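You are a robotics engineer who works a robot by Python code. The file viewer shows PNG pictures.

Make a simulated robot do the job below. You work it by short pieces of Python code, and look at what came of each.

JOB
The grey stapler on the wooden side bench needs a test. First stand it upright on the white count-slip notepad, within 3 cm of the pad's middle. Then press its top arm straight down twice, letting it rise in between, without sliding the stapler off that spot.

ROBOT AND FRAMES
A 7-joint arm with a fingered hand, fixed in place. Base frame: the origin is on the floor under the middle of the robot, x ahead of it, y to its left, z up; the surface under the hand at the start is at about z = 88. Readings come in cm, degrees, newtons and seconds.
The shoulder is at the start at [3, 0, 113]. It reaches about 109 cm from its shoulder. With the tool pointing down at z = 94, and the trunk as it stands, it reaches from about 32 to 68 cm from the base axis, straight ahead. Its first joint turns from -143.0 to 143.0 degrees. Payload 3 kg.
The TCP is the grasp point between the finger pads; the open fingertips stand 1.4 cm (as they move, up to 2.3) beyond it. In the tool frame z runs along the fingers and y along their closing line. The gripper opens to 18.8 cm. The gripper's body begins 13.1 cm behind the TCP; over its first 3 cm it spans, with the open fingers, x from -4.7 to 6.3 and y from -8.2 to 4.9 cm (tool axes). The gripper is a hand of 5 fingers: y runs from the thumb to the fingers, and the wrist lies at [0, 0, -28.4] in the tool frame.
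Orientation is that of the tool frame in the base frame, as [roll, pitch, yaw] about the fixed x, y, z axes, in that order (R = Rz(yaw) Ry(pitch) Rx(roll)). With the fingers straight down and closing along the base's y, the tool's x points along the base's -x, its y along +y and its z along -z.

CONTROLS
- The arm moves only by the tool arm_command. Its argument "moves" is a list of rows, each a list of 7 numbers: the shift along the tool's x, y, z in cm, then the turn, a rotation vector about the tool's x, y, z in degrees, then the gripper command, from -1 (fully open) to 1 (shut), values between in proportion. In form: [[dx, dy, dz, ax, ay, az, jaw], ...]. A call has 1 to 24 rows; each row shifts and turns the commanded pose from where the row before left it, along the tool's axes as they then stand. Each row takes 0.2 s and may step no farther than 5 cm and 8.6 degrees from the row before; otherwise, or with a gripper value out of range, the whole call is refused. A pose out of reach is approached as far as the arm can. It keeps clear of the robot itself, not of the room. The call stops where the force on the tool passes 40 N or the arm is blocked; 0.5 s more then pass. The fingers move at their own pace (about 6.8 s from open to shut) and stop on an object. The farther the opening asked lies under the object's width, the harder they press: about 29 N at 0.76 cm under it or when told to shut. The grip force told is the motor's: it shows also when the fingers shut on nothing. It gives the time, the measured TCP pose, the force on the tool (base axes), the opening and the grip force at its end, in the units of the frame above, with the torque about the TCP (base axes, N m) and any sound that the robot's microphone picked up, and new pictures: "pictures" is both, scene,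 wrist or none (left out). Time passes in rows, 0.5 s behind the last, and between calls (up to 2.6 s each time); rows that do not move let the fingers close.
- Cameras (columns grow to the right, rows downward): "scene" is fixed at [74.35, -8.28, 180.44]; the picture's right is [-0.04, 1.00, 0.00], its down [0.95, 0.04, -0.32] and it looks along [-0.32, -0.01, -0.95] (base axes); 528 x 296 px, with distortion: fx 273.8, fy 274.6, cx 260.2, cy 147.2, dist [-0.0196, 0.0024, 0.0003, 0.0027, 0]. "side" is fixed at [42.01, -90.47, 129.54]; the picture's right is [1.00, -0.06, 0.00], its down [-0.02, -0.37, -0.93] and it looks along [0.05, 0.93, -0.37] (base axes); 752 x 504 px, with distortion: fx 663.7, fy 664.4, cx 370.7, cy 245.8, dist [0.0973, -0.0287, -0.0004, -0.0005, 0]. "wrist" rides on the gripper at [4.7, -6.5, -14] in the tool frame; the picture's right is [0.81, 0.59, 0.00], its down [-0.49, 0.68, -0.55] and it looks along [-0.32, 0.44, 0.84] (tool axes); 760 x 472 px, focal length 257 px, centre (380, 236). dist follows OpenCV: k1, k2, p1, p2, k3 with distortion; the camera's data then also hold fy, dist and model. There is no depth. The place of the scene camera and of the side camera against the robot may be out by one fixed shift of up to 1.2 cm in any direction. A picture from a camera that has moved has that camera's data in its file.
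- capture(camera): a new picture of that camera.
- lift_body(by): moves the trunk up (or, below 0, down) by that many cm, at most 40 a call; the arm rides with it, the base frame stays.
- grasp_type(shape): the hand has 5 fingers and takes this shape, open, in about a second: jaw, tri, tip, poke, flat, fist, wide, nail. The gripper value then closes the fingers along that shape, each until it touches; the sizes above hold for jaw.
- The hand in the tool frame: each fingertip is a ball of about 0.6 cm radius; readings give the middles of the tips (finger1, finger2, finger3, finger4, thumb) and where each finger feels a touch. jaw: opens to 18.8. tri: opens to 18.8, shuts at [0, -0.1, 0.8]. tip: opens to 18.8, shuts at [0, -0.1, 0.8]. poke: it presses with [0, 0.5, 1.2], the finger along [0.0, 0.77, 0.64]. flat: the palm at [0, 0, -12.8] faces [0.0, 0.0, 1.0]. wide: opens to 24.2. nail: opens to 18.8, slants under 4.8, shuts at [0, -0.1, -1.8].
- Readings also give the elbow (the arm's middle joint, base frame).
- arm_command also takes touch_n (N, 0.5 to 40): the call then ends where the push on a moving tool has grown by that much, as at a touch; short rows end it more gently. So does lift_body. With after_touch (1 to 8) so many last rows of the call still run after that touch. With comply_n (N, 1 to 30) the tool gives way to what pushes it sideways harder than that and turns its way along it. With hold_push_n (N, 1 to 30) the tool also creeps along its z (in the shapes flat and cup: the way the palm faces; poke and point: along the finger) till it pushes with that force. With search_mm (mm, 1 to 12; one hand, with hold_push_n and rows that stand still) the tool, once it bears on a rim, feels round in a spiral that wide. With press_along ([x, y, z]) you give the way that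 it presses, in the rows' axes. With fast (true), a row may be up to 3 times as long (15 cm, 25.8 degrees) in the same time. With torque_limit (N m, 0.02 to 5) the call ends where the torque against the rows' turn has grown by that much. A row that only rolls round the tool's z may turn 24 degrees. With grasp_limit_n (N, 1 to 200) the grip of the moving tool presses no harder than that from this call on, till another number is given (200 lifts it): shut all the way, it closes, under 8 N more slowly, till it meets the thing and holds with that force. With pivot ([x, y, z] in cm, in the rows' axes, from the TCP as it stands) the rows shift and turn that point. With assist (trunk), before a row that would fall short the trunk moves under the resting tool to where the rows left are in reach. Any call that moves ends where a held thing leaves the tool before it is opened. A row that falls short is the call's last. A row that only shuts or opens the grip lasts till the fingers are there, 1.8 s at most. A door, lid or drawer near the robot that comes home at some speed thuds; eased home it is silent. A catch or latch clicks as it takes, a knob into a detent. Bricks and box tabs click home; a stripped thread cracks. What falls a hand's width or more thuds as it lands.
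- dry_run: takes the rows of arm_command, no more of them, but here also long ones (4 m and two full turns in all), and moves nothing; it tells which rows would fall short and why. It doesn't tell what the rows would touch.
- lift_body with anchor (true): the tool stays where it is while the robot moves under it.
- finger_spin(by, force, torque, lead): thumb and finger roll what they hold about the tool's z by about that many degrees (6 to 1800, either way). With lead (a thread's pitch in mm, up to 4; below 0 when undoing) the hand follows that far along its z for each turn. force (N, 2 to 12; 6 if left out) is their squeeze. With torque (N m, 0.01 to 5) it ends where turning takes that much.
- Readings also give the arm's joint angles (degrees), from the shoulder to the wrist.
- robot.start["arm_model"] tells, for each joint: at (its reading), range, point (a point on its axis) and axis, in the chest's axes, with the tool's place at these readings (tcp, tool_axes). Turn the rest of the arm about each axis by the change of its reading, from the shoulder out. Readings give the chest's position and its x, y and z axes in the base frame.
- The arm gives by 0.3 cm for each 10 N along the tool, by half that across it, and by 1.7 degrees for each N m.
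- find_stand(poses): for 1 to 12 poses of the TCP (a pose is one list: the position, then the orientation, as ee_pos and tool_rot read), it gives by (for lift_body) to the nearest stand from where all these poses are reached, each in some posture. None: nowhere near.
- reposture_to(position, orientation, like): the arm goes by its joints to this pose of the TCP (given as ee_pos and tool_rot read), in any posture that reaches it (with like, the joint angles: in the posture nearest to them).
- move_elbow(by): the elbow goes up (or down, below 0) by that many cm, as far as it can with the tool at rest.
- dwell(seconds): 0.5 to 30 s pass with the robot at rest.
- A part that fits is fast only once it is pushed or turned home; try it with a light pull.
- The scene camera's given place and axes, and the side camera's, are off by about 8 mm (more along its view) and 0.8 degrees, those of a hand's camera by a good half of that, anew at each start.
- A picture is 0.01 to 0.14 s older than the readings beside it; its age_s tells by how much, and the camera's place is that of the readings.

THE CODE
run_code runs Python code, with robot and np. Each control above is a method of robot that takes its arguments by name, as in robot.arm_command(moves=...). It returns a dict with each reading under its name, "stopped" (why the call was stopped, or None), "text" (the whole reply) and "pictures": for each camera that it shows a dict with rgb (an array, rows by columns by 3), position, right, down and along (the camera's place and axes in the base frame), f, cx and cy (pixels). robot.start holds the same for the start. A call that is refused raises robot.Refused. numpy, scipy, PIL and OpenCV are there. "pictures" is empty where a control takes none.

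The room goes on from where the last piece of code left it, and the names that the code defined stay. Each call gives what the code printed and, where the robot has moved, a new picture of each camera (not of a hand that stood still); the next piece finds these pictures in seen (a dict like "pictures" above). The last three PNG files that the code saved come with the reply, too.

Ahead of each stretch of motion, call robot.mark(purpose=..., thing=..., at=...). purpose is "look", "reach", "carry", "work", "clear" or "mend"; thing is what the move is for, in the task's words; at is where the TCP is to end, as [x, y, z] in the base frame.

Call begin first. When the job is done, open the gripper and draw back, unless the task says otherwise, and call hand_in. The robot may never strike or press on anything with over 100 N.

Request:
begin()

```text
The code runs in /workdir/runs/start0.
time_s: 0.0
ee_pos: [54.79, 8.96, 118.9]
tool_rot: [180.0, -0.1, 179.9]
ft_force: [0.2, -0.9, 0.0]
torque: [-0.01, -0.01, 0.0]
grip_width: 18.78
finger_force: 0.0
shape: jaw
fingertips: [[9.45, -3.07, 0.81], [5.86, 8.1, 0.84], [-5.96, 8.11, 0.73], [-9.42, -3.14, 0.79], [0.05, -9.96, 0.79]]
joint angles: [3.0, 13.7, -8.3, 10.5, 12.4, 31.7, -80.7]
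elbow: [34.84, 5.99, 153.92]
trunk travel left (down, up): [-23.8, 25.2]
chest position: [-0.14, 0.02, 121.52]
chest axes: [[1.0, -0.0004, 0.0], [0.0004, 1.0, 0.0], [0.0, 0.0, 1.0]]
at 0 s; pictures: scene, wrist, side
```

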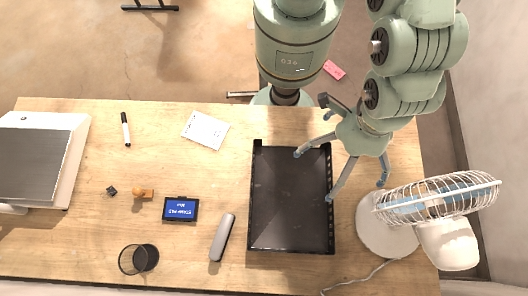

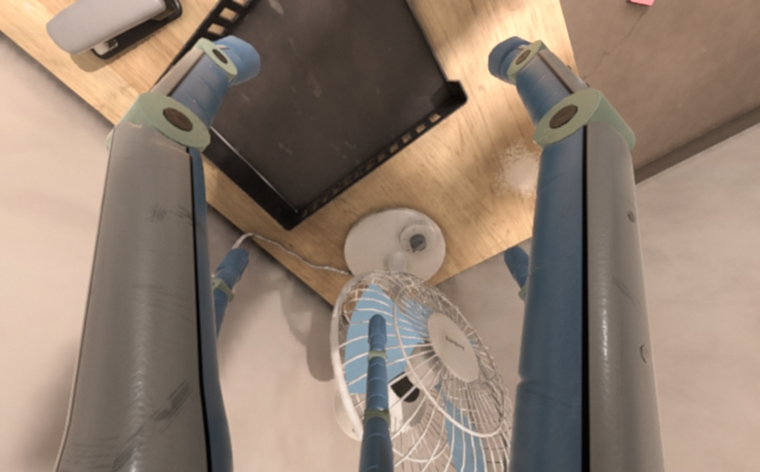

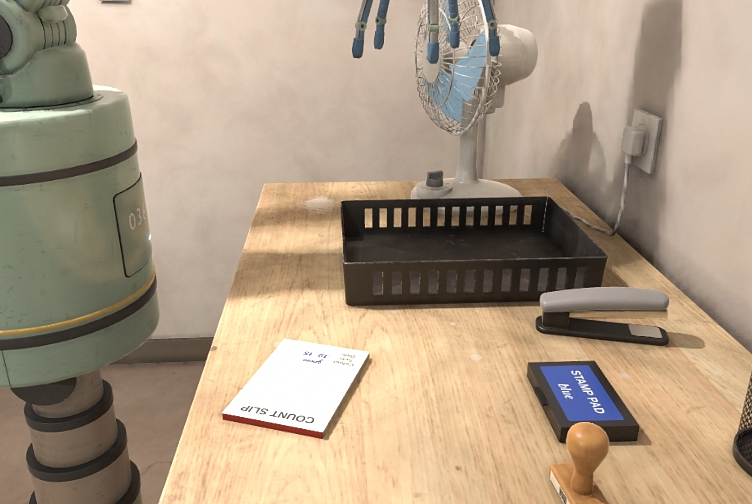

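```python
from PIL import Image
import cv2
S=robot.start
print(S.keys())
print(S['arm_model'])
P=S['pictures']
for k,v in P.items():
    print(k,{a:b for a,b in v.items() if a!='rgb'})
def crop(img,x0,y0,x1,y1,s,name):
    im=Image.fromarray(img[y0:y1,x0:x1]).resize(((x1-x0)*s,(y1-y0)*s),Image.BICUBIC); im.save(name)
crop(P['scene']['rgb'],150,100,270,280,6,'a.png')
crop(P['side']['rgb'],520,265,700,365,6,'b.png')
crop(P['side']['rgb'],210,325,390,450,6,'c.png')
```

```text
dict_keys(['stopped', 'text', 'time_s', 'ee_pos', 'tool_rot', 'ft_force', 'torque', 'grip_width', 'finger_force', 'shape', 'fingertips', 'joint angles', 'elbow', 'trunk travel left (down, up)', 'chest position', 'chest axes', 'pictures', 'arm_model'])
{'at': [3.0, 13.75, -8.3, 10.55, 12.43, 31.74, -80.68], 'range': [[-141.0, 141.0], [-24.0, 37.0], [-36.0, 36.0], [-17.0, 37.0], [-164.0, 164.0], [-39.0, 39.0], [-172.0, 172.0]], 'point': [[3.0, 0.0, -8.5], [7.23, -0.22, 11.26], [15.22, 0.24, 20.33], [34.82, 5.75, 32.52], [40.78, 6.72, 33.08], [54.82, 9.01, 25.73], [54.82, 9.01, 19.73]], 'axis': [[0.0, 0.0, -1.0], [0.1568, 2.9959, 0.0], [1.502, -0.0786, -1.3183], [-0.5521, 3.8673, -0.8596], [0.9828, 0.1606, 0.0912], [-0.4836, 2.9608, -0.0015], [0.0001, -0.0005, -1.0]], 'slides': [False, False, False, False, False, False, False], 'tcp': [54.82, 8.99, -2.66], 'tool_axes': [[-1.0, 0.0008, -0.0002], [0.0008, 1.0, -0.0005], [0.0001, -0.0005, -1.0]]}
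scene {'position': array([ 74.35,  -8.28, 180.44]), 'right': array([-0.0433,  0.9991,  0.    ]), 'down': array([ 0.9455,  0.0409, -0.3232]), 'along': array([-0.3229, -0.014 , -0.9463]), 'f': 273.8, 'cx': 260.2, 'cy': 147.2, 'fy': 274.6, 'dist': array([-0.0196,  0.0024,  0.0003,  0.0027,  0.    ]), 'model': 'radial', 'age_s': 0.045}
wrist {'position': array([ 50.18,   2.55, 132.95]), 'right': array([-0.808 ,  0.5892, -0.0011]), 'down': array([0.4936, 0.6778, 0.5448]), 'along': array([ 0.3218,  0.4397, -0.8385]), 'f': 257.0, 'cx': 380.0, 'cy': 236.0, 'age_s': 0.03}
side {'position': array([ 42.01, -90.47, 129.54]), 'right': array([ 0.9984, -0.0571,  0.    ]), 'down': array([-0.0211, -0.3685, -0.9294]), 'along': array([ 0.053 ,  0.9279, -0.3691]), 'f': 663.7, 'cx': 370.7, 'cy': 245.8, 'fy': 664.4, 'dist': array([ 0.0973, -0.0287, -0.0004, -0.0005,  0.    ]), 'model': 'radial', 'age_s': 0.035}
at 0 s; pictures: a.png, b.png, c.png
```

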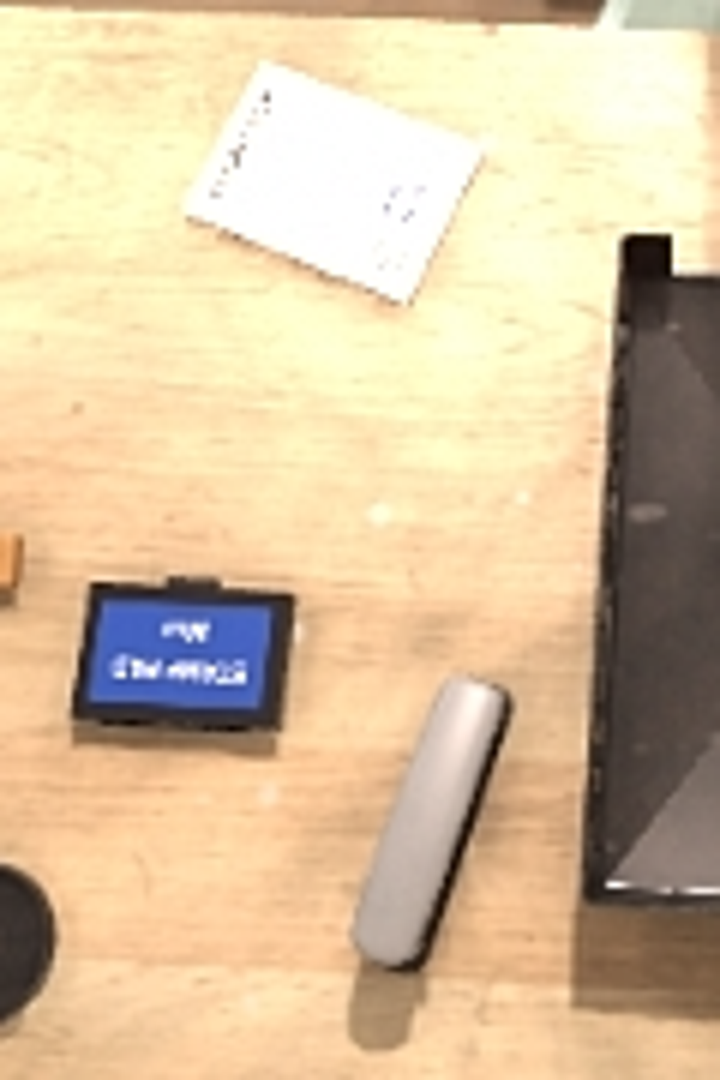

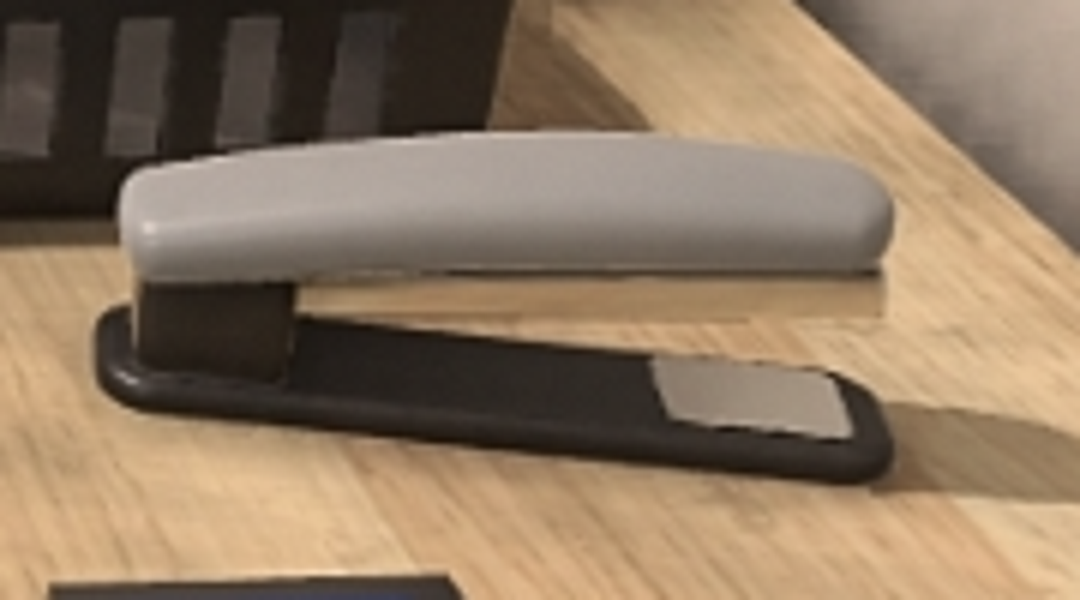

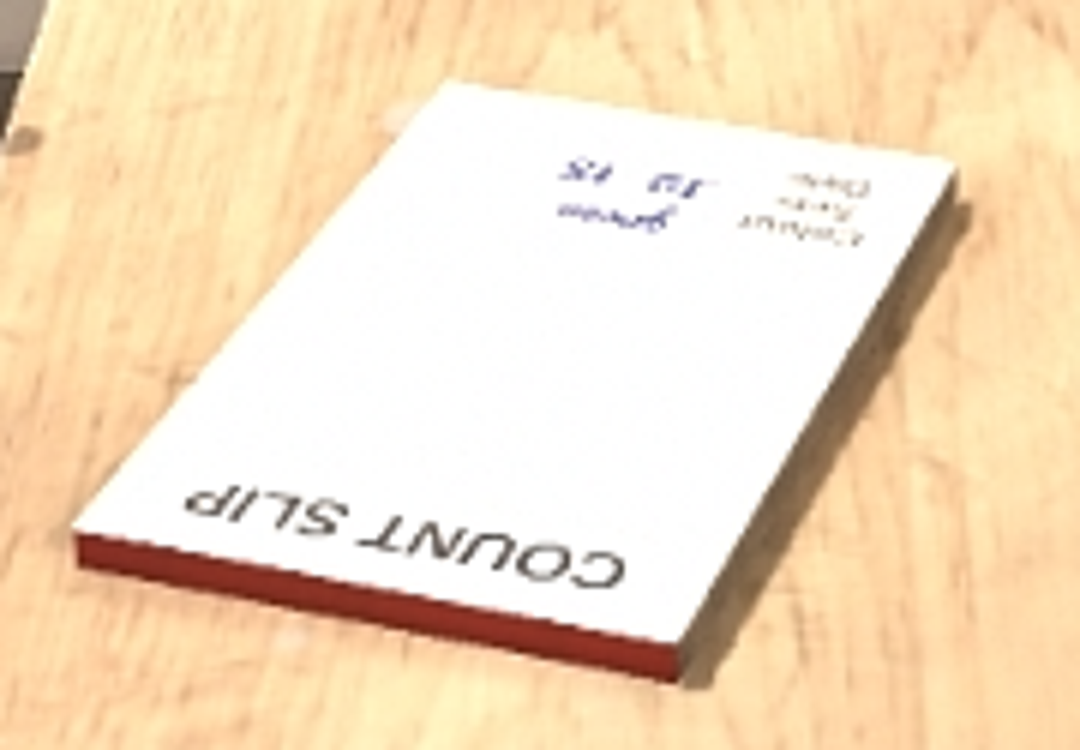

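```python
from scipy.spatial.transform import Rotation as Rot
np.set_printoptions(precision=2,suppress=True)
def ray(c,u,v):
    K=np.array([[c['f'],0,c['cx']],[0,c.get('fy',c['f']),c['cy']],[0,0,1]])
    d=c.get('dist',None)
    p=cv2.undistortPoints(np.array([[[u,v]]],float),K,None if d is None else np.array(d,float))[0,0]
    r=p[0]*np.array(c['right'])+p[1]*np.array(c['down'])+np.array(c['along'])
    return np.array(c['position'],float),r/np.linalg.norm(r)
def onz(c,u,v,z):
    o,r=ray(c,u,v); return o+r*(z-o[2])/r[2]
def tri(*rays):
    A=np.zeros((3,3));b=np.zeros(3)
    for o,r in rays:
        M=np.eye(3)-np.outer(r,r);A+=M;b+=M@o
    p=np.linalg.solve(A,b)
    return p,np.array([np.linalg.norm(np.cross(p-o,r)) for o,r in rays])
def proj(c,p):
    p=np.atleast_2d(p)-np.array(c['position'])
    x=p@np.array(c['right']);y=p@np.array(c['down']);z=p@np.array(c['along'])
    K=np.array([[c['f'],0,c['cx']],[0,c.get('fy',c['f']),c['cy']],[0,0,1]])
    d=c.get('dist',None)
    return cv2.projectPoints(np.c_[x,y,z],np.zeros(3),np.zeros(3),K,np.zeros(5) if d is None else np.array(d,float))[0][:,0]
def cc(x0,y0,s,u,v): return (x0+(u+.5)/s-.5,y0+(v+.5)/s-.5)
sc=[(262,60),(487,150),(408,303),(186,213)]
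sd=[(72,527),(447,81),(957,161),(680,643)]
pc=[]
for a,b in zip(sc,sd):
    a=cc(150,100,6,*a);b=cc(210,325,6,*b)
    p,e=tri(ray(P['scene'],*a),ray(P['side'],*b));pc.append(p)
    print(p,e,onz(P['scene'],*a,89),onz(P['side'],*b,89))
print(np.mean(pc,0))
for n,a,b in [('rear top',(478,680),(130,195)),('nose top',(385,960),(885,185))]:
    a=cc(150,100,6,*a);b=cc(520,265,6,*b)
    print(n,tri(ray(P['scene'],*a),ray(P['side'],*b)))
for b in [(110,400),(860,483),(100,320),(890,430)]:
    print(onz(P['side'],*cc(520,265,6,*b),88))
crop(P['wrist']['rgb'],30,0,210,100,6,'a.png')
crop(P['side']['rgb'],330,0,520,90,6,'b.png')
crop(P['scene']['rgb'],280,90,420,220,7,'c.png')
R=Rot.from_euler('xyz',S['tool_rot'],degrees=True).as_matrix()
tips=np.array(S['fingertips'])@R.T+S['ee_pos']
print(tips);print((proj(P['side'],tips)-[330,0]+.5)*6);print((proj(P['scene'],tips)-[280,90]+.5)*7);print(proj(P['wrist'],tips))
```

```text
[ 30.39 -34.75  90.29] [0.22 0.22] [ 29.52 -35.13  89.  ] [ 30.24 -33.08  89.  ]
[ 35.61 -20.55  90.23] [0.11 0.11] [ 34.96 -20.71  89.  ] [ 35.51 -18.45  89.  ]
[ 45.46 -24.37  90.34] [0.15 0.15] [ 44.87 -24.59  89.  ] [ 45.72 -22.22  89.  ]
[ 40.35 -38.13  90.03] [0.15 0.15] [ 39.8  -38.45  89.  ] [ 40.45 -36.85  89.  ]
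[ 37.95 -29.45  90.22]
rear top (array([ 66.79, -18.31,  93.67]), array([0.19, 0.19]))
nose top (array([ 80.29, -21.63,  95.18]), array([0.18, 0.18]))
[ 67.57 -16.68  88.  ]
[ 81.58 -20.7   88.  ]
[ 68.4  -13.12  88.  ]
[ 83.2  -18.61  88.  ]
[[ 45.33   5.91 118.11]
 [ 48.94  17.07 118.07]
 [ 60.76  17.06 118.16]
 [ 64.2    5.8  118.09]
 [ 54.72  -1.   118.11]]
[[153.66 409.79]
 [277.07 357.36]
 [728.62 349.54]
 [954.12 402.4 ]
 [592.96 444.89]]
[[299.11 214.73]
 [622.47 322.78]
 [653.35 657.63]
 [313.2  748.55]
 [103.8  459.45]]
[[502.86  65.45]
 [513.23 251.65]
 [380.17 317.09]
 [248.75 250.43]
 [260.4   64.25]]
at 0 s; pictures: a.png, b.png, c.png
```

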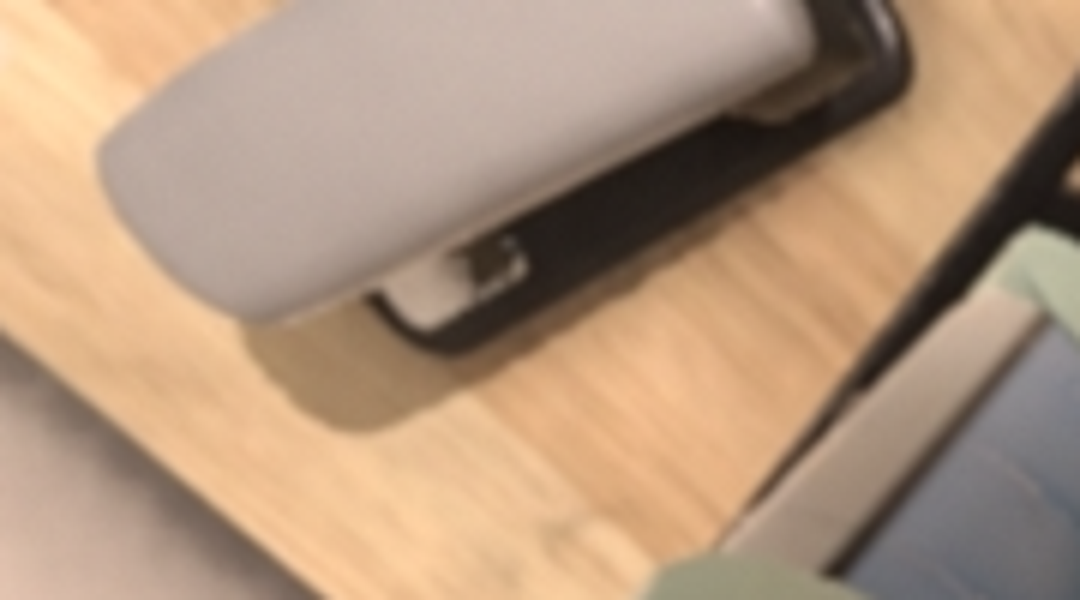

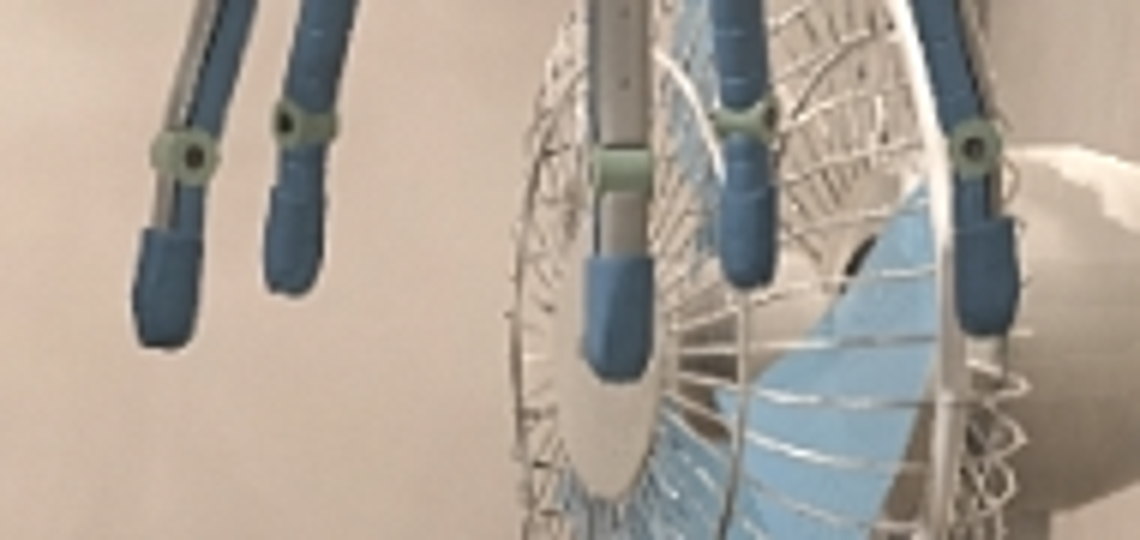

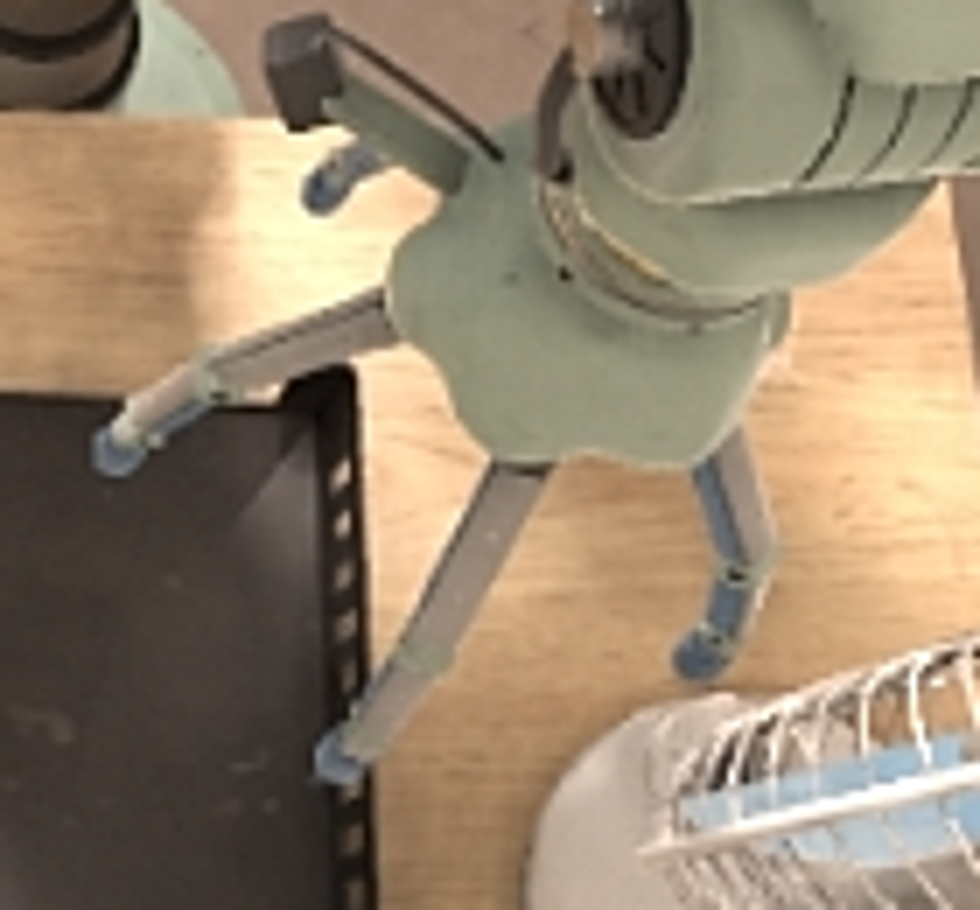

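```python
def avgcap(cam,n=6):
    ims=[]
    for i in range(n):
        r=robot.capture(camera=cam); c=r['pictures'][cam]; ims.append(c['rgb'].astype(float))
    c=dict(c); c['rgb']=np.clip(np.mean(ims,0),0,255).astype(np.uint8); return c
A0={k:avgcap(k) for k in ['scene','side','wrist']}
crop(A0['scene']['rgb'],235,95,445,296,5,'a.png')
crop(A0['side']['rgb'],250,155,630,320,4,'b.png')
crop(A0['wrist']['rgb'],230,60,500,320,4,'c.png')
for z in [92]:
    print(robot.find_stand(poses=[[73.5,-19.5,z,180,0,166],[73.5,-19.5,z+12,180,0,166],[38,-29,z+1,180,0,70],[38,-29,z+12,180,0,70],[36,-34,z+1,180,0,70]])['text'])
```

```text
by: None
at 0 s; pictures: scene, wrist, side, a.png, b.png, c.png
```

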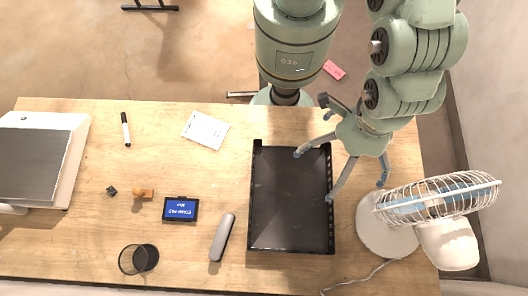

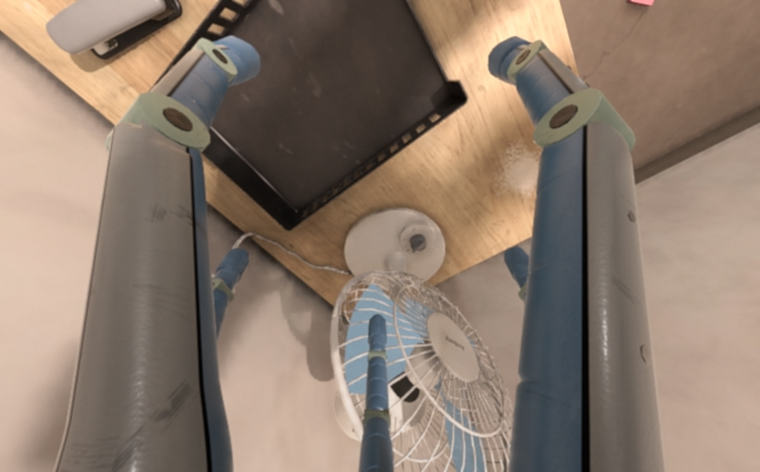

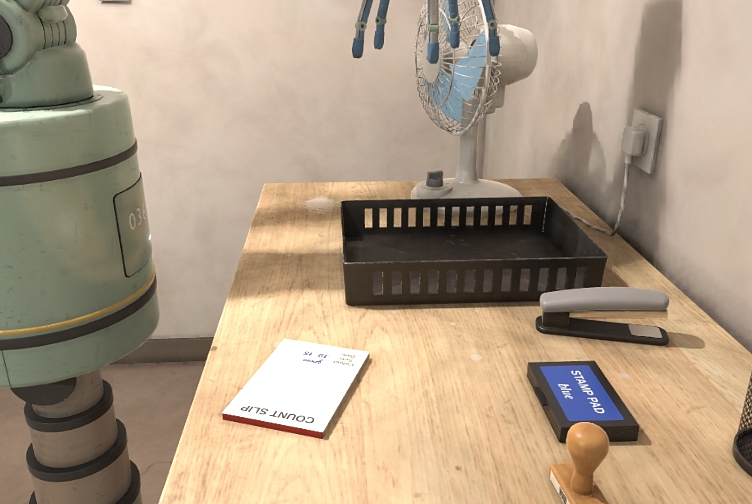

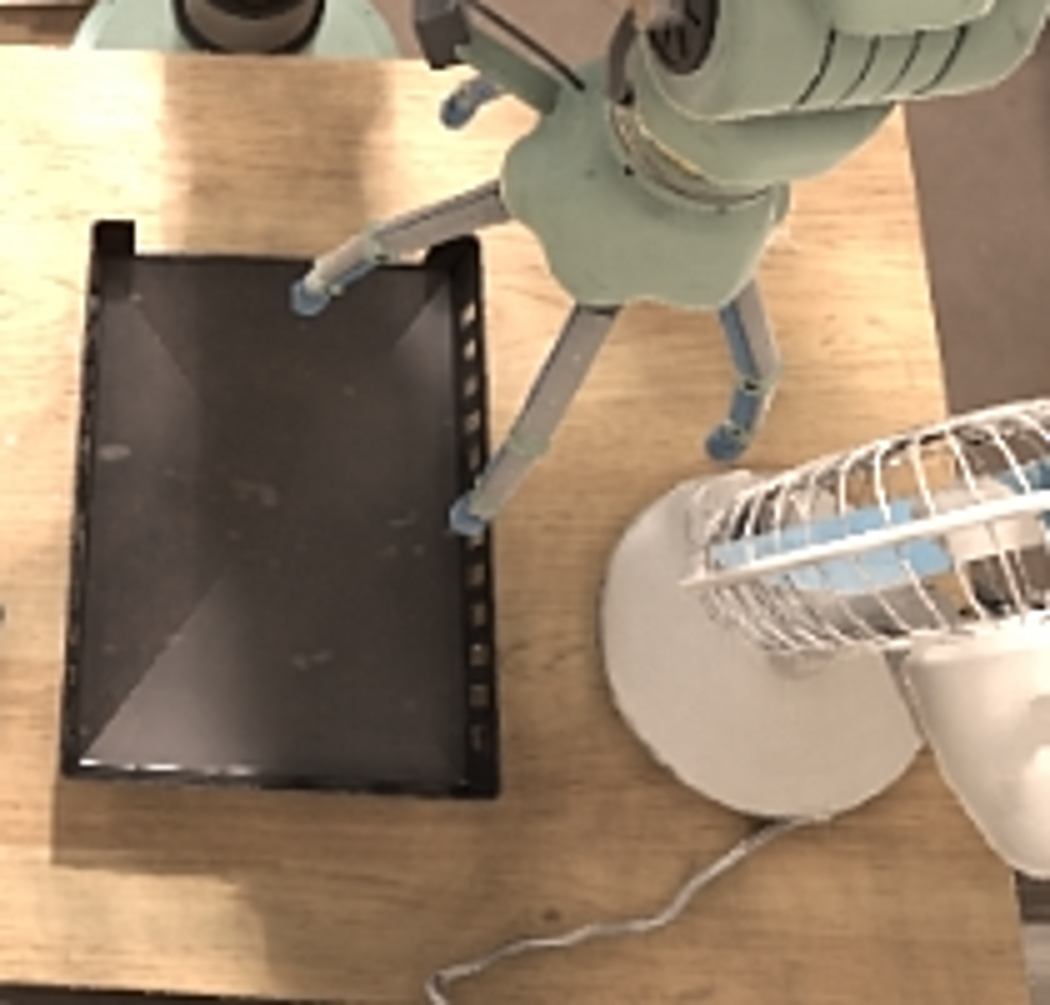

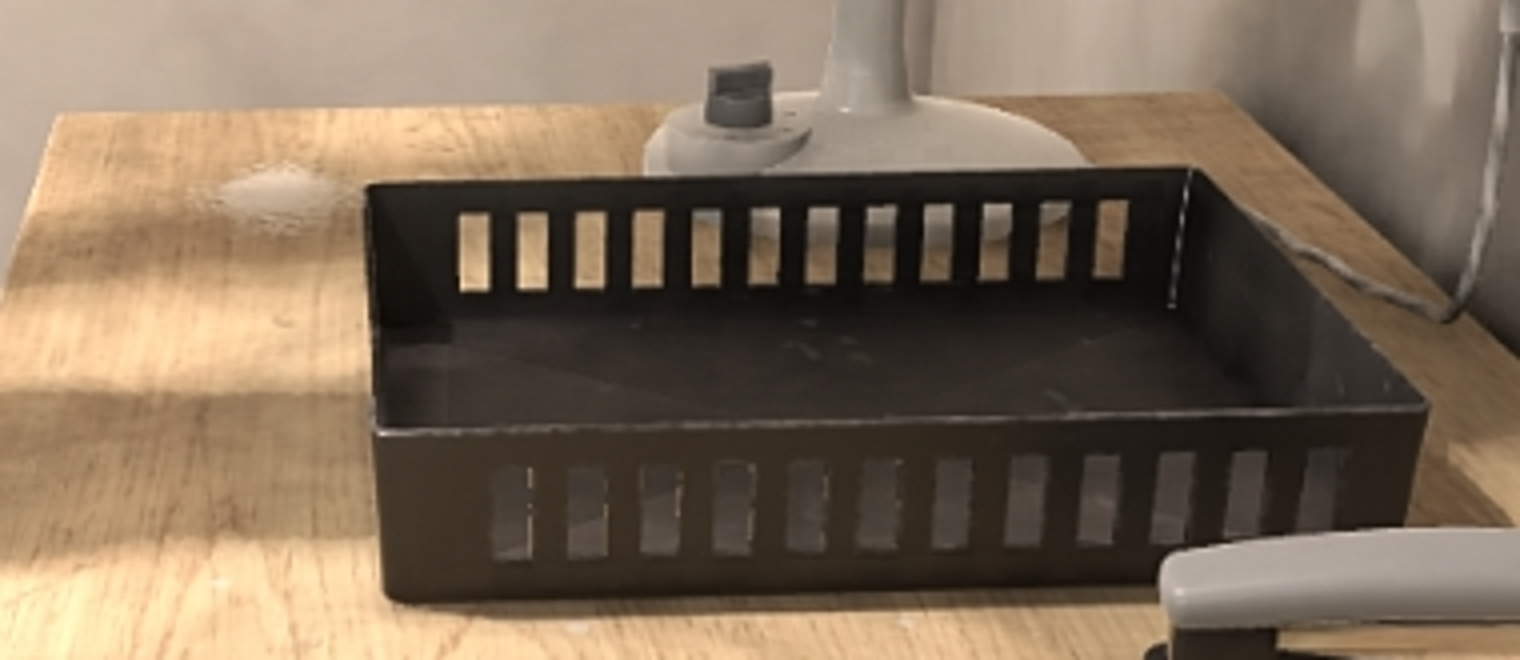

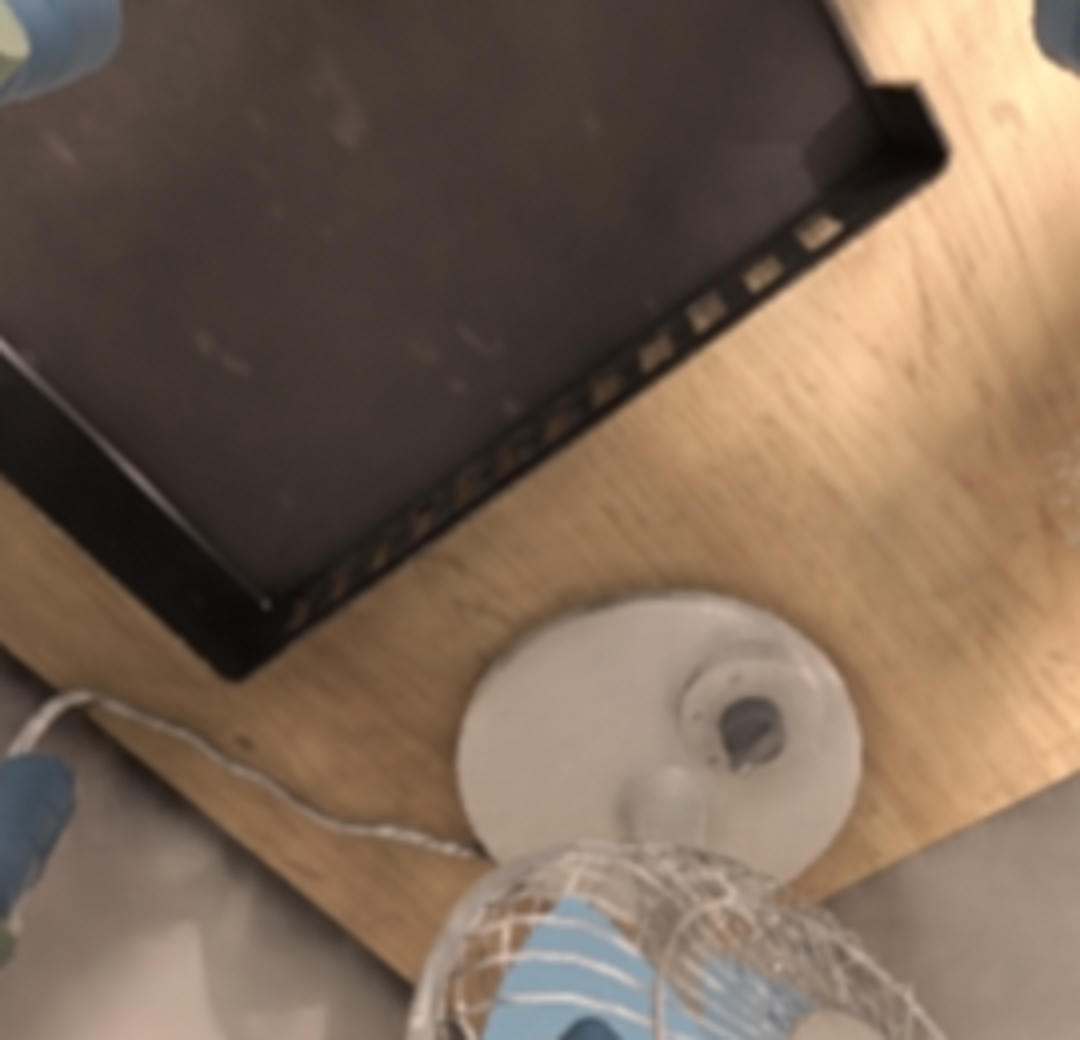

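```python
from scipy.optimize import least_squares
AM=S['arm_model']
q0=np.array(AM['at']);rng=np.array(AM['range']);pts=np.array(AM['point']);axs=np.array(AM['axis'])
T0=np.array(AM['tool_axes']).T
def fk(q,chest=np.array(S['chest position']),full=False):
    Rm=np.eye(3);t=np.zeros(3);js=[]
    for i in range(7):
        js.append(Rm@pts[i]+t+chest)
        Ri=Rot.from_rotvec(axs[i]*np.radians(q[i]-q0[i])).as_matrix()
        t=t+Rm@(pts[i]-Ri@pts[i]);Rm=Rm@Ri
    p=Rm@np.array(AM['tcp'])+t+chest
    return (p,Rm@T0,np.array(js)) if full else (p,Rm@T0)
print(fk(q0))
# bundle adjust
def adj(c,d,Rt=None):
    c=dict(c);dp=d[:3];w=np.radians(d[3:])
    if Rt is not None: dp=Rt@dp;w=Rt@w
    Rm=Rot.from_rotvec(w).as_matrix()
    c['position']=np.array(c['position'])+dp
    for k in ['right','down','along']: c[k]=Rm@np.array(c[k])
    return c
views={'scene':('scene',A0['scene'],None),'side':('side',A0['side'],None),'w0':('wrist',A0['wrist'],R)}
known=[]
for i,uv in enumerate([(163,325),(290,273),(748,268),(987,313),(617,356)]): known.append(('side',tips[i],cc(330,0,6,*uv),1.0))
for i,uv in [(0,(318,199)),(4,(115,457)),(3,(336,763)),(2,(692,661))]: known.append(('scene',tips[i],cc(280,90,7,*uv),0.7))
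sA=lambda u,v:cc(235,95,5,u,v); sB=lambda u,v:cc(250,155,4,u,v); sC=lambda u,v:cc(230,60,4,u,v)
free={
 'tr_near_R':{'scene':sA(94,221),'side':sB(375,433)},
 'tr_near_L':{'scene':sA(480,236),'side':sB(364,185),'w0':sC(953,160)},
 'tr_far_R':{'scene':sA(61,778),'side':sB(1430,406)},
 'tr_far_L':{'scene':sA(500,797),'side':sB(1196,167),'w0':sC(235,685)},
 'knob':{'side':sB(740,66),'w0':sC(755,738)},
 'cord':{'scene':sA(432,982),'side':sB(1448,315),'w0':sC(78,695)},
 'spot1':{'scene':cc(150,100,6,379,513),'side':(475.5,357)},
 'spot2':{'scene':cc(150,100,6,523,497),'side':sB(906,622)},
}
for i,(a,b) in enumerate(zip(sc,sd)): free['pad%d'%i]={'scene':cc(150,100,6,*a),'side':cc(210,325,6,*b)}
level=[['tr_near_R','tr_near_L','tr_far_R','tr_far_L'],['pad0','pad1','pad2','pad3'],['spot1','spot2']]
def bundle():
    names=list(free)
    X0=np.array([tri(*[ray(views[v][1],*uv) for v,uv in free[n].items()])[0] for n in names])
    def cams(x):
        D={'scene':x[0:6]+np.r_[x[18:21],0,0,0],'side':x[6:12]+np.r_[x[18:21],0,0,0],'wrist':x[12:18]}
        return {v:adj(c,D[k],Rt) for v,(k,c,Rt) in views.items()},D
    def res(x):
        C,D=cams(x);X=x[21:].reshape(-1,3)
        r=[x[0:3]/0.7,x[3:6]/0.6,x[6:9]/0.7,x[9:12]/0.6,x[12:15]/0.3,x[15:18]/0.35,x[18:21]/0.7]
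        for v,p,uv,s in known: r.append((proj(C[v],p)[0]-uv)/s)
        for n,p in zip(names,X):
            for v,uv in free[n].items(): r.append((proj(C[v],p)[0]-uv)/(0.5 if v=='scene' else 0.8))
        for L in level:
            z=np.array([X[names.index(n),2] for n in L]);r.append((z-z.mean())/0.1)
        return np.concatenate(r)
    s=least_squares(res,np.r_[np.zeros(21),X0.ravel()],loss='soft_l1')
    C,D=cams(s.x);X=dict(zip(names,s.x[21:].reshape(-1,3)))
    return C,D,X,s
C,D,X,s=bundle()
print(D);print(s.fun)
for n in X: print(n,X[n])
for n,a,b in [('rear top',(478,680),(130,195)),('nose top',(385,960),(885,185))]:
    a=cc(150,100,6,*a);b=cc(520,265,6,*b)
    print(n,tri(ray(C['scene'],*a),ray(C['side'],*b)))
print(proj(C['w0'],tips))
```

```text
(array([ 54.68,   9.01, 118.86]), array([[-1.,  0.,  0.],
       [ 0.,  1., -0.],
       [-0., -0., -1.]]))
{'scene': array([-0.86,  0.68, -2.24, -0.76, -0.23,  0.15]), 'side': array([-0.43,  0.77, -0.99, -0.57,  0.1 , -0.06]), 'wrist': array([-0.04,  0.3 ,  0.36, -0.23,  0.55,  0.25])}
[-0.61  0.25 -1.74 -1.26 -0.38  0.25 -0.    0.37  0.04 -0.95  0.16 -0.1
 -0.15  1.    1.2  -0.65  1.58  0.72 -0.62  0.73 -1.46  0.93 -0.11  0.28
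  0.32  0.27 -0.27 -0.97  0.46 -0.11  0.11  0.48  0.41  0.35 -0.22 -0.17
 -1.18 -0.08  0.25 -0.12 -0.02  0.01 -0.2  -0.43  0.1  -0.15 -0.16  0.07
  0.21  0.39 -0.62  0.46  0.19 -0.35  0.81 -0.56  0.02  0.19  0.   -1.06
  0.12 -0.77  0.41  0.35 -0.46  2.6  -0.38  0.58 -0.88 -1.44 -0.32  0.1
 -1.87  0.53 16.71 -0.69  2.21  0.45  0.61 -0.17  0.26 -0.17 -0.42  0.18
 -0.16  0.12  0.09 -0.03  0.12 -0.34 -0.31  0.09 -0.22 -0.18 -0.08  0.14
  0.12  0.49 -0.25  0.14 -0.38 -4.78  4.78]
tr_near_R [ 42.57 -12.37  94.65]
tr_near_L [42.6  12.55 94.66]
tr_far_R [ 76.48 -12.4   94.68]
tr_far_L [76.52 12.49 94.68]
knob [60.06 28.2  94.82]
cord [86.86  9.59 89.13]
spot1 [ 57.12 -25.54  88.62]
spot2 [ 58.84 -17.    89.58]
pad0 [ 30.26 -35.    89.09]
pad1 [ 35.38 -21.03  89.02]
pad2 [ 45.13 -24.74  89.06]
pad3 [ 40.07 -38.44  89.01]
rear top (array([ 66.25, -18.65,  92.26]), array([0.06, 0.06]))
nose top (array([ 79.65, -21.9 ,  93.76]), array([0.05, 0.05]))
[[500.68  58.72]
 [512.71 251.  ]
 [377.69 319.15]
 [241.54 252.34]
 [249.44  58.72]]
at 0 s; pictures: none, as the robot has not moved
```

```python
free.pop('spot2');free.pop('cord');level.pop()
C,D,X,s=bundle()
print(D)
for n in X: print(n,X[n])
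for n,a,b in [('rear top',(478,677),(122,200)),('nose top',(385,964),(893,205))]:
    a=cc(150,100,6,*a);b=cc(520,265,6,*b)
    print(n,tri(ray(C['scene'],*a),ray(C['side'],*b)))
def Rd(h,tilt=0,az=None):
    # heading h of the tool's -x; tilt: fingers lean outward toward azimuth az
    Rm=Rot.from_euler('xyz',[180,0,180+h],degrees=True).as_matrix()
    az=h if az is None else az
    ax=np.array([np.sin(np.radians(az)),-np.cos(np.radians(az)),0])
    return Rot.from_rotvec(ax*np.radians(tilt)).as_matrix()@Rm
def ik(p,Rm,dz=0,qi=None):
    ch=np.array(S['chest position'])+[0,0,dz]
    qi=q0 if qi is None else np.array(qi)
    def res(q):
        a,b=fk(q,ch)
        return np.r_[a-p,np.degrees(Rot.from_matrix(b@Rm.T).as_rotvec())*.5,0.002*(q-qi)]
    s=least_squares(res,np.clip(qi,rng[:,0]+.01,rng[:,1]-.01),bounds=(rng[:,0],rng[:,1]))
    return s.x,np.linalg.norm(s.fun[:6])
for dz in [0,-5,-10,-15,-20]:
    print('dz',dz)
    for n,p,Rm in [('grasp',[72.5,-20.2,92],Rd(-14)),('grasp t5',[72.5,-20.2,92],Rd(-14,5)),('grasp t10',[72.5,-20.2,92],Rd(-14,10)),('grasp t15',[72.5,-20.2,92],Rd(-14,15)),('above',[72.5,-20.2,102],Rd(-14)),('above t10',[72.5,-20.2,102],Rd(-14,10)),('place',[37.7,-29.8,93],Rd(-110)),('place t10',[37.7,-29.8,93],Rd(-110,10)),('press',[36,-35,92],Rd(-110))]:
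        print(n,*ik(np.array(p),Rm,dz))
def pose(p,Rm): return [float(a) for a in list(p)+list(Rot.from_matrix(Rm).as_euler('xyz',degrees=True))]
for t in [0,5,10,15]:
    print(t,robot.find_stand(poses=[pose([72.5,-20.2,92],Rd(-14,t)),pose([72.5,-20.2,100],Rd(-14,t))])['text'],robot.find_stand(poses=[pose([37.7,-29.8,93],Rd(-110,t))])['text'])
```

```text
{'scene': array([-0.94,  0.46, -2.22, -0.59, -0.29,  0.05]), 'side': array([-0.32,  0.78, -1.09, -0.5 ,  0.19, -0.01]), 'wrist': array([ 0.06,  0.35,  0.22, -0.23,  0.34,  0.2 ])}
tr_near_R [ 42.56 -12.29  94.63]
tr_near_L [42.6  12.63 94.65]
tr_far_R [ 76.45 -12.38  94.65]
tr_far_L [76.56 12.58 94.67]
knob [60.09 28.39 94.8 ]
spot1 [ 57.15 -25.29  88.27]
pad0 [ 30.25 -34.89  89.03]
pad1 [ 35.37 -20.91  88.96]
pad2 [ 45.13 -24.64  89.  ]
pad3 [ 40.08 -38.34  88.94]
rear top (array([ 66.08, -18.63,  92.13]), array([0.06, 0.06]))
nose top (array([ 79.83, -21.93,  93.3 ]), array([0.04, 0.04]))
dz 0
grasp [ 19.28  30.44  -1.54  -3.31  -0.07  29.91 -92.21] 9.09550897379411
grasp t5 [ 19.36  30.61  -1.53  -3.31   0.1   28.87 -92.29] 7.430783421813781
grasp t10 [ 19.44  30.81  -1.51  -3.31   0.28  27.77 -92.4 ] 5.792961738232805
grasp t15 [ 19.54  31.05  -1.49  -3.31   0.48  26.61 -92.55] 4.188002637065649
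above [ 19.23  27.4   -1.5   -3.31   0.41  33.25 -92.1 ] 8.171629170339436
above t10 [ 19.38  27.63  -1.47  -3.31   0.77  31.31 -92.23] 4.7347672808613686
place [ 38.4   21.75   2.85  17.74  -3.45  14.59 -21.1 ] 0.0010166754493124263
place t10 [ 45.38  21.5  -11.18  18.6   -0.83  12.85  -4.29] 0.001488326794259879
press [ -3.13  23.66  36.     4.7  -18.51  25.97 -43.89] 0.0014656329610219475
dz -5
grasp [ 19.25  28.92  -1.53  -3.31   0.17  31.63 -92.15] 8.486002088791002
grasp t5 [ 19.33  29.06  -1.51  -3.31   0.34  30.63 -92.22] 6.785703990201615
grasp t10 [ 19.41  29.22  -1.49  -3.31   0.52  29.59 -92.31] 5.105140424970917
grasp t15 [ 19.5   29.41  -1.47  -3.31   0.72  28.5  -92.44] 3.4488403081667984
above [ 19.22  25.87  -1.47  -3.31   0.66  34.75 -92.05] 8.146205686499968
above t10 [ 19.37  26.04  -1.43  -3.31   1.03  32.89 -92.15] 4.671462066558187
place [ 43.45  19.24  -1.58  18.66   2.29  15.87 -22.32] 0.0008174275501851564
place t10 [ 47.4   18.7  -12.86  19.32   5.94  14.36  -9.81] 0.00115104643017231
press [ 39.6   20.24   6.87  16.28  -8.28  17.92 -26.71] 0.0008557853136371224
dz -10
grasp [ 19.23  27.4   -1.5   -3.31   0.41  33.25 -92.1 ] 8.171629170339436
grasp t5 [ 19.3   27.5   -1.48  -3.31   0.58  32.3  -92.15] 6.446164024017818
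grasp t10 [ 19.38  27.63  -1.47  -3.31   0.77  31.31 -92.23] 4.7347672808613686
grasp t15 [ 19.47  27.78  -1.45  -3.31   0.97  30.28 -92.33] 3.0409452931932344
above [ 19.22  24.36  -1.44  -3.31   0.91  36.12 -92.  ] 8.40377070829791
above t10 [ 19.37  24.47  -1.4   -3.31   1.28  34.33 -92.07] 4.905423309540341
place [ 45.3   16.8   -3.2   19.03   5.09  17.81 -23.39] 0.000696605727585476
place t10 [ 47.69  16.1  -12.89  19.73   9.2   16.27 -13.67] 0.0009444189182048135
press [ 44.13  17.97   3.    16.99  -4.16  19.36 -26.78] 0.0007011498151855575
dz -15
grasp [ 19.22  25.87  -1.47  -3.31   0.66  34.75 -92.05] 8.146205686499968
grasp t5 [ 19.29  25.95  -1.45  -3.31   0.84  33.83 -92.09] 6.404041205855959
grasp t10 [ 19.37  26.04  -1.43  -3.31   1.03  32.89 -92.15] 4.671462066558187
grasp t15 [ 19.45  26.16  -1.41  -3.31   1.23  31.91 -92.23] 2.9512716324811477
above [ 19.22  22.87  -1.4   -3.31   1.15  37.35 -91.96] 8.938037157085352
above t10 [ 19.37  22.93  -1.35  -3.31   1.54  35.61 -91.99] 5.426988745342554
place [ 45.79  14.53  -3.57  18.92   5.94  20.22 -23.77] 0.0006198694259955236
place t10 [ 47.32  13.73 -12.17  19.72   9.98  18.6  -15.95] 0.000805486194468441
press [ 45.71  15.82   1.62  17.02  -2.43  21.48 -27.05] 0.0006105888111130375
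dz -20
grasp [ 19.22  24.36  -1.44  -3.31   0.91  36.12 -92.  ] 8.40377070829791
grasp t5 [ 19.29  24.41  -1.42  -3.31   1.09  35.23 -92.03] 6.6515954436444975
grasp t10 [ 19.37  24.47  -1.4   -3.31   1.28  34.33 -92.07] 4.905423309540341
grasp t15 [ 19.45  24.56  -1.37  -3.31   1.49  33.39 -92.13] 3.167587642340409
above [ 19.24  21.4   -1.35  -3.31   1.39  38.43 -91.91] 9.741726919973678
above t10 [ 19.39  21.42  -1.3   -3.31   1.79  36.74 -91.92] 6.225952452027246
place [ 45.47  12.5   -3.17  18.35   5.39  23.02 -23.53] 0.0005716102217684331
place t10 [ 46.6   11.64 -10.98  19.25   9.06  21.32 -17.07] 0.0007108239164183184
press [ 45.82  13.87   1.47  16.54  -2.31  24.08 -27.07] 0.0005563017304790876
0 by: None by: 0.0
5 by: None by: 0.0
10 by: None by: 0.0
15 by: 10.0 by: 0.0
at 0 s; pictures: scene, wrist, side
```

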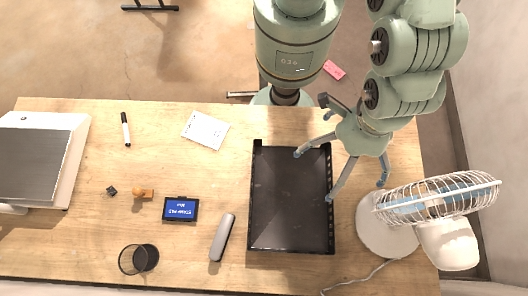

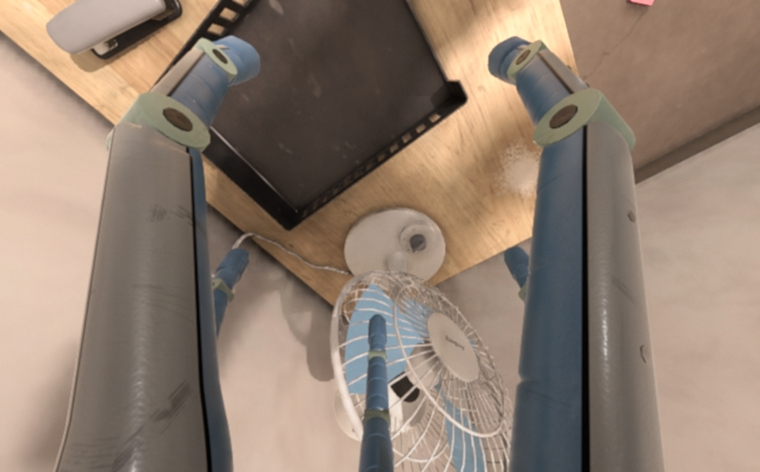

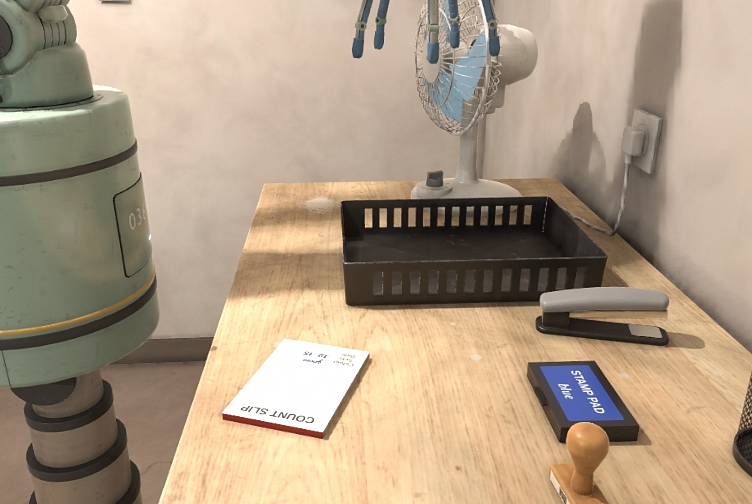

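```python
for t in [18,20,22,25,28,30,35]:
    print(t,[robot.find_stand(poses=[pp])['text'] for pp in [pose([72.5,-20.2,92],Rd(-14,t)),pose([72.5,-20.2,98],Rd(-14,t)),pose([68,-19,102],Rd(-14,t)),pose([37.7,-29.8,93],Rd(-110,t)),pose([37.7,-29.8,100],Rd(-110,t))]])
crop(A0['scene']['rgb'],195,205,255,275,14,'a.png')
crop(A0['side']['rgb'],528,278,678,355,10,'b.png')
g=(255*(A0['wrist']['rgb']/255.)**0.7).astype(np.uint8)
crop(g,35,0,195,80,9,'c.png')
```

```text
18 ['by: 0.0', 'by: 0.0', 'by: 0.0', 'by: 0.0', 'by: 0.0']
20 ['by: 0.0', 'by: 0.0', 'by: 0.0', 'by: 0.0', 'by: 0.0']
22 ['by: 0.0', 'by: 0.0', 'by: 0.0', 'by: 0.0', 'by: 0.0']
25 ['by: 0.0', 'by: 0.0', 'by: 0.0', 'by: 0.0', 'by: 0.0']
28 ['by: 0.0', 'by: 0.0', 'by: 0.0', 'by: 0.0', 'by: 0.0']
30 ['by: 0.0', 'by: 0.0', 'by: 0.0', 'by: 0.0', 'by: 0.0']
35 ['by: 0.0', 'by: 0.0', 'by: 0.0', 'by: 0.0', 'by: 0.0']
at 0 s; pictures: scene, wrist, side, a.png, b.png, c.png
```

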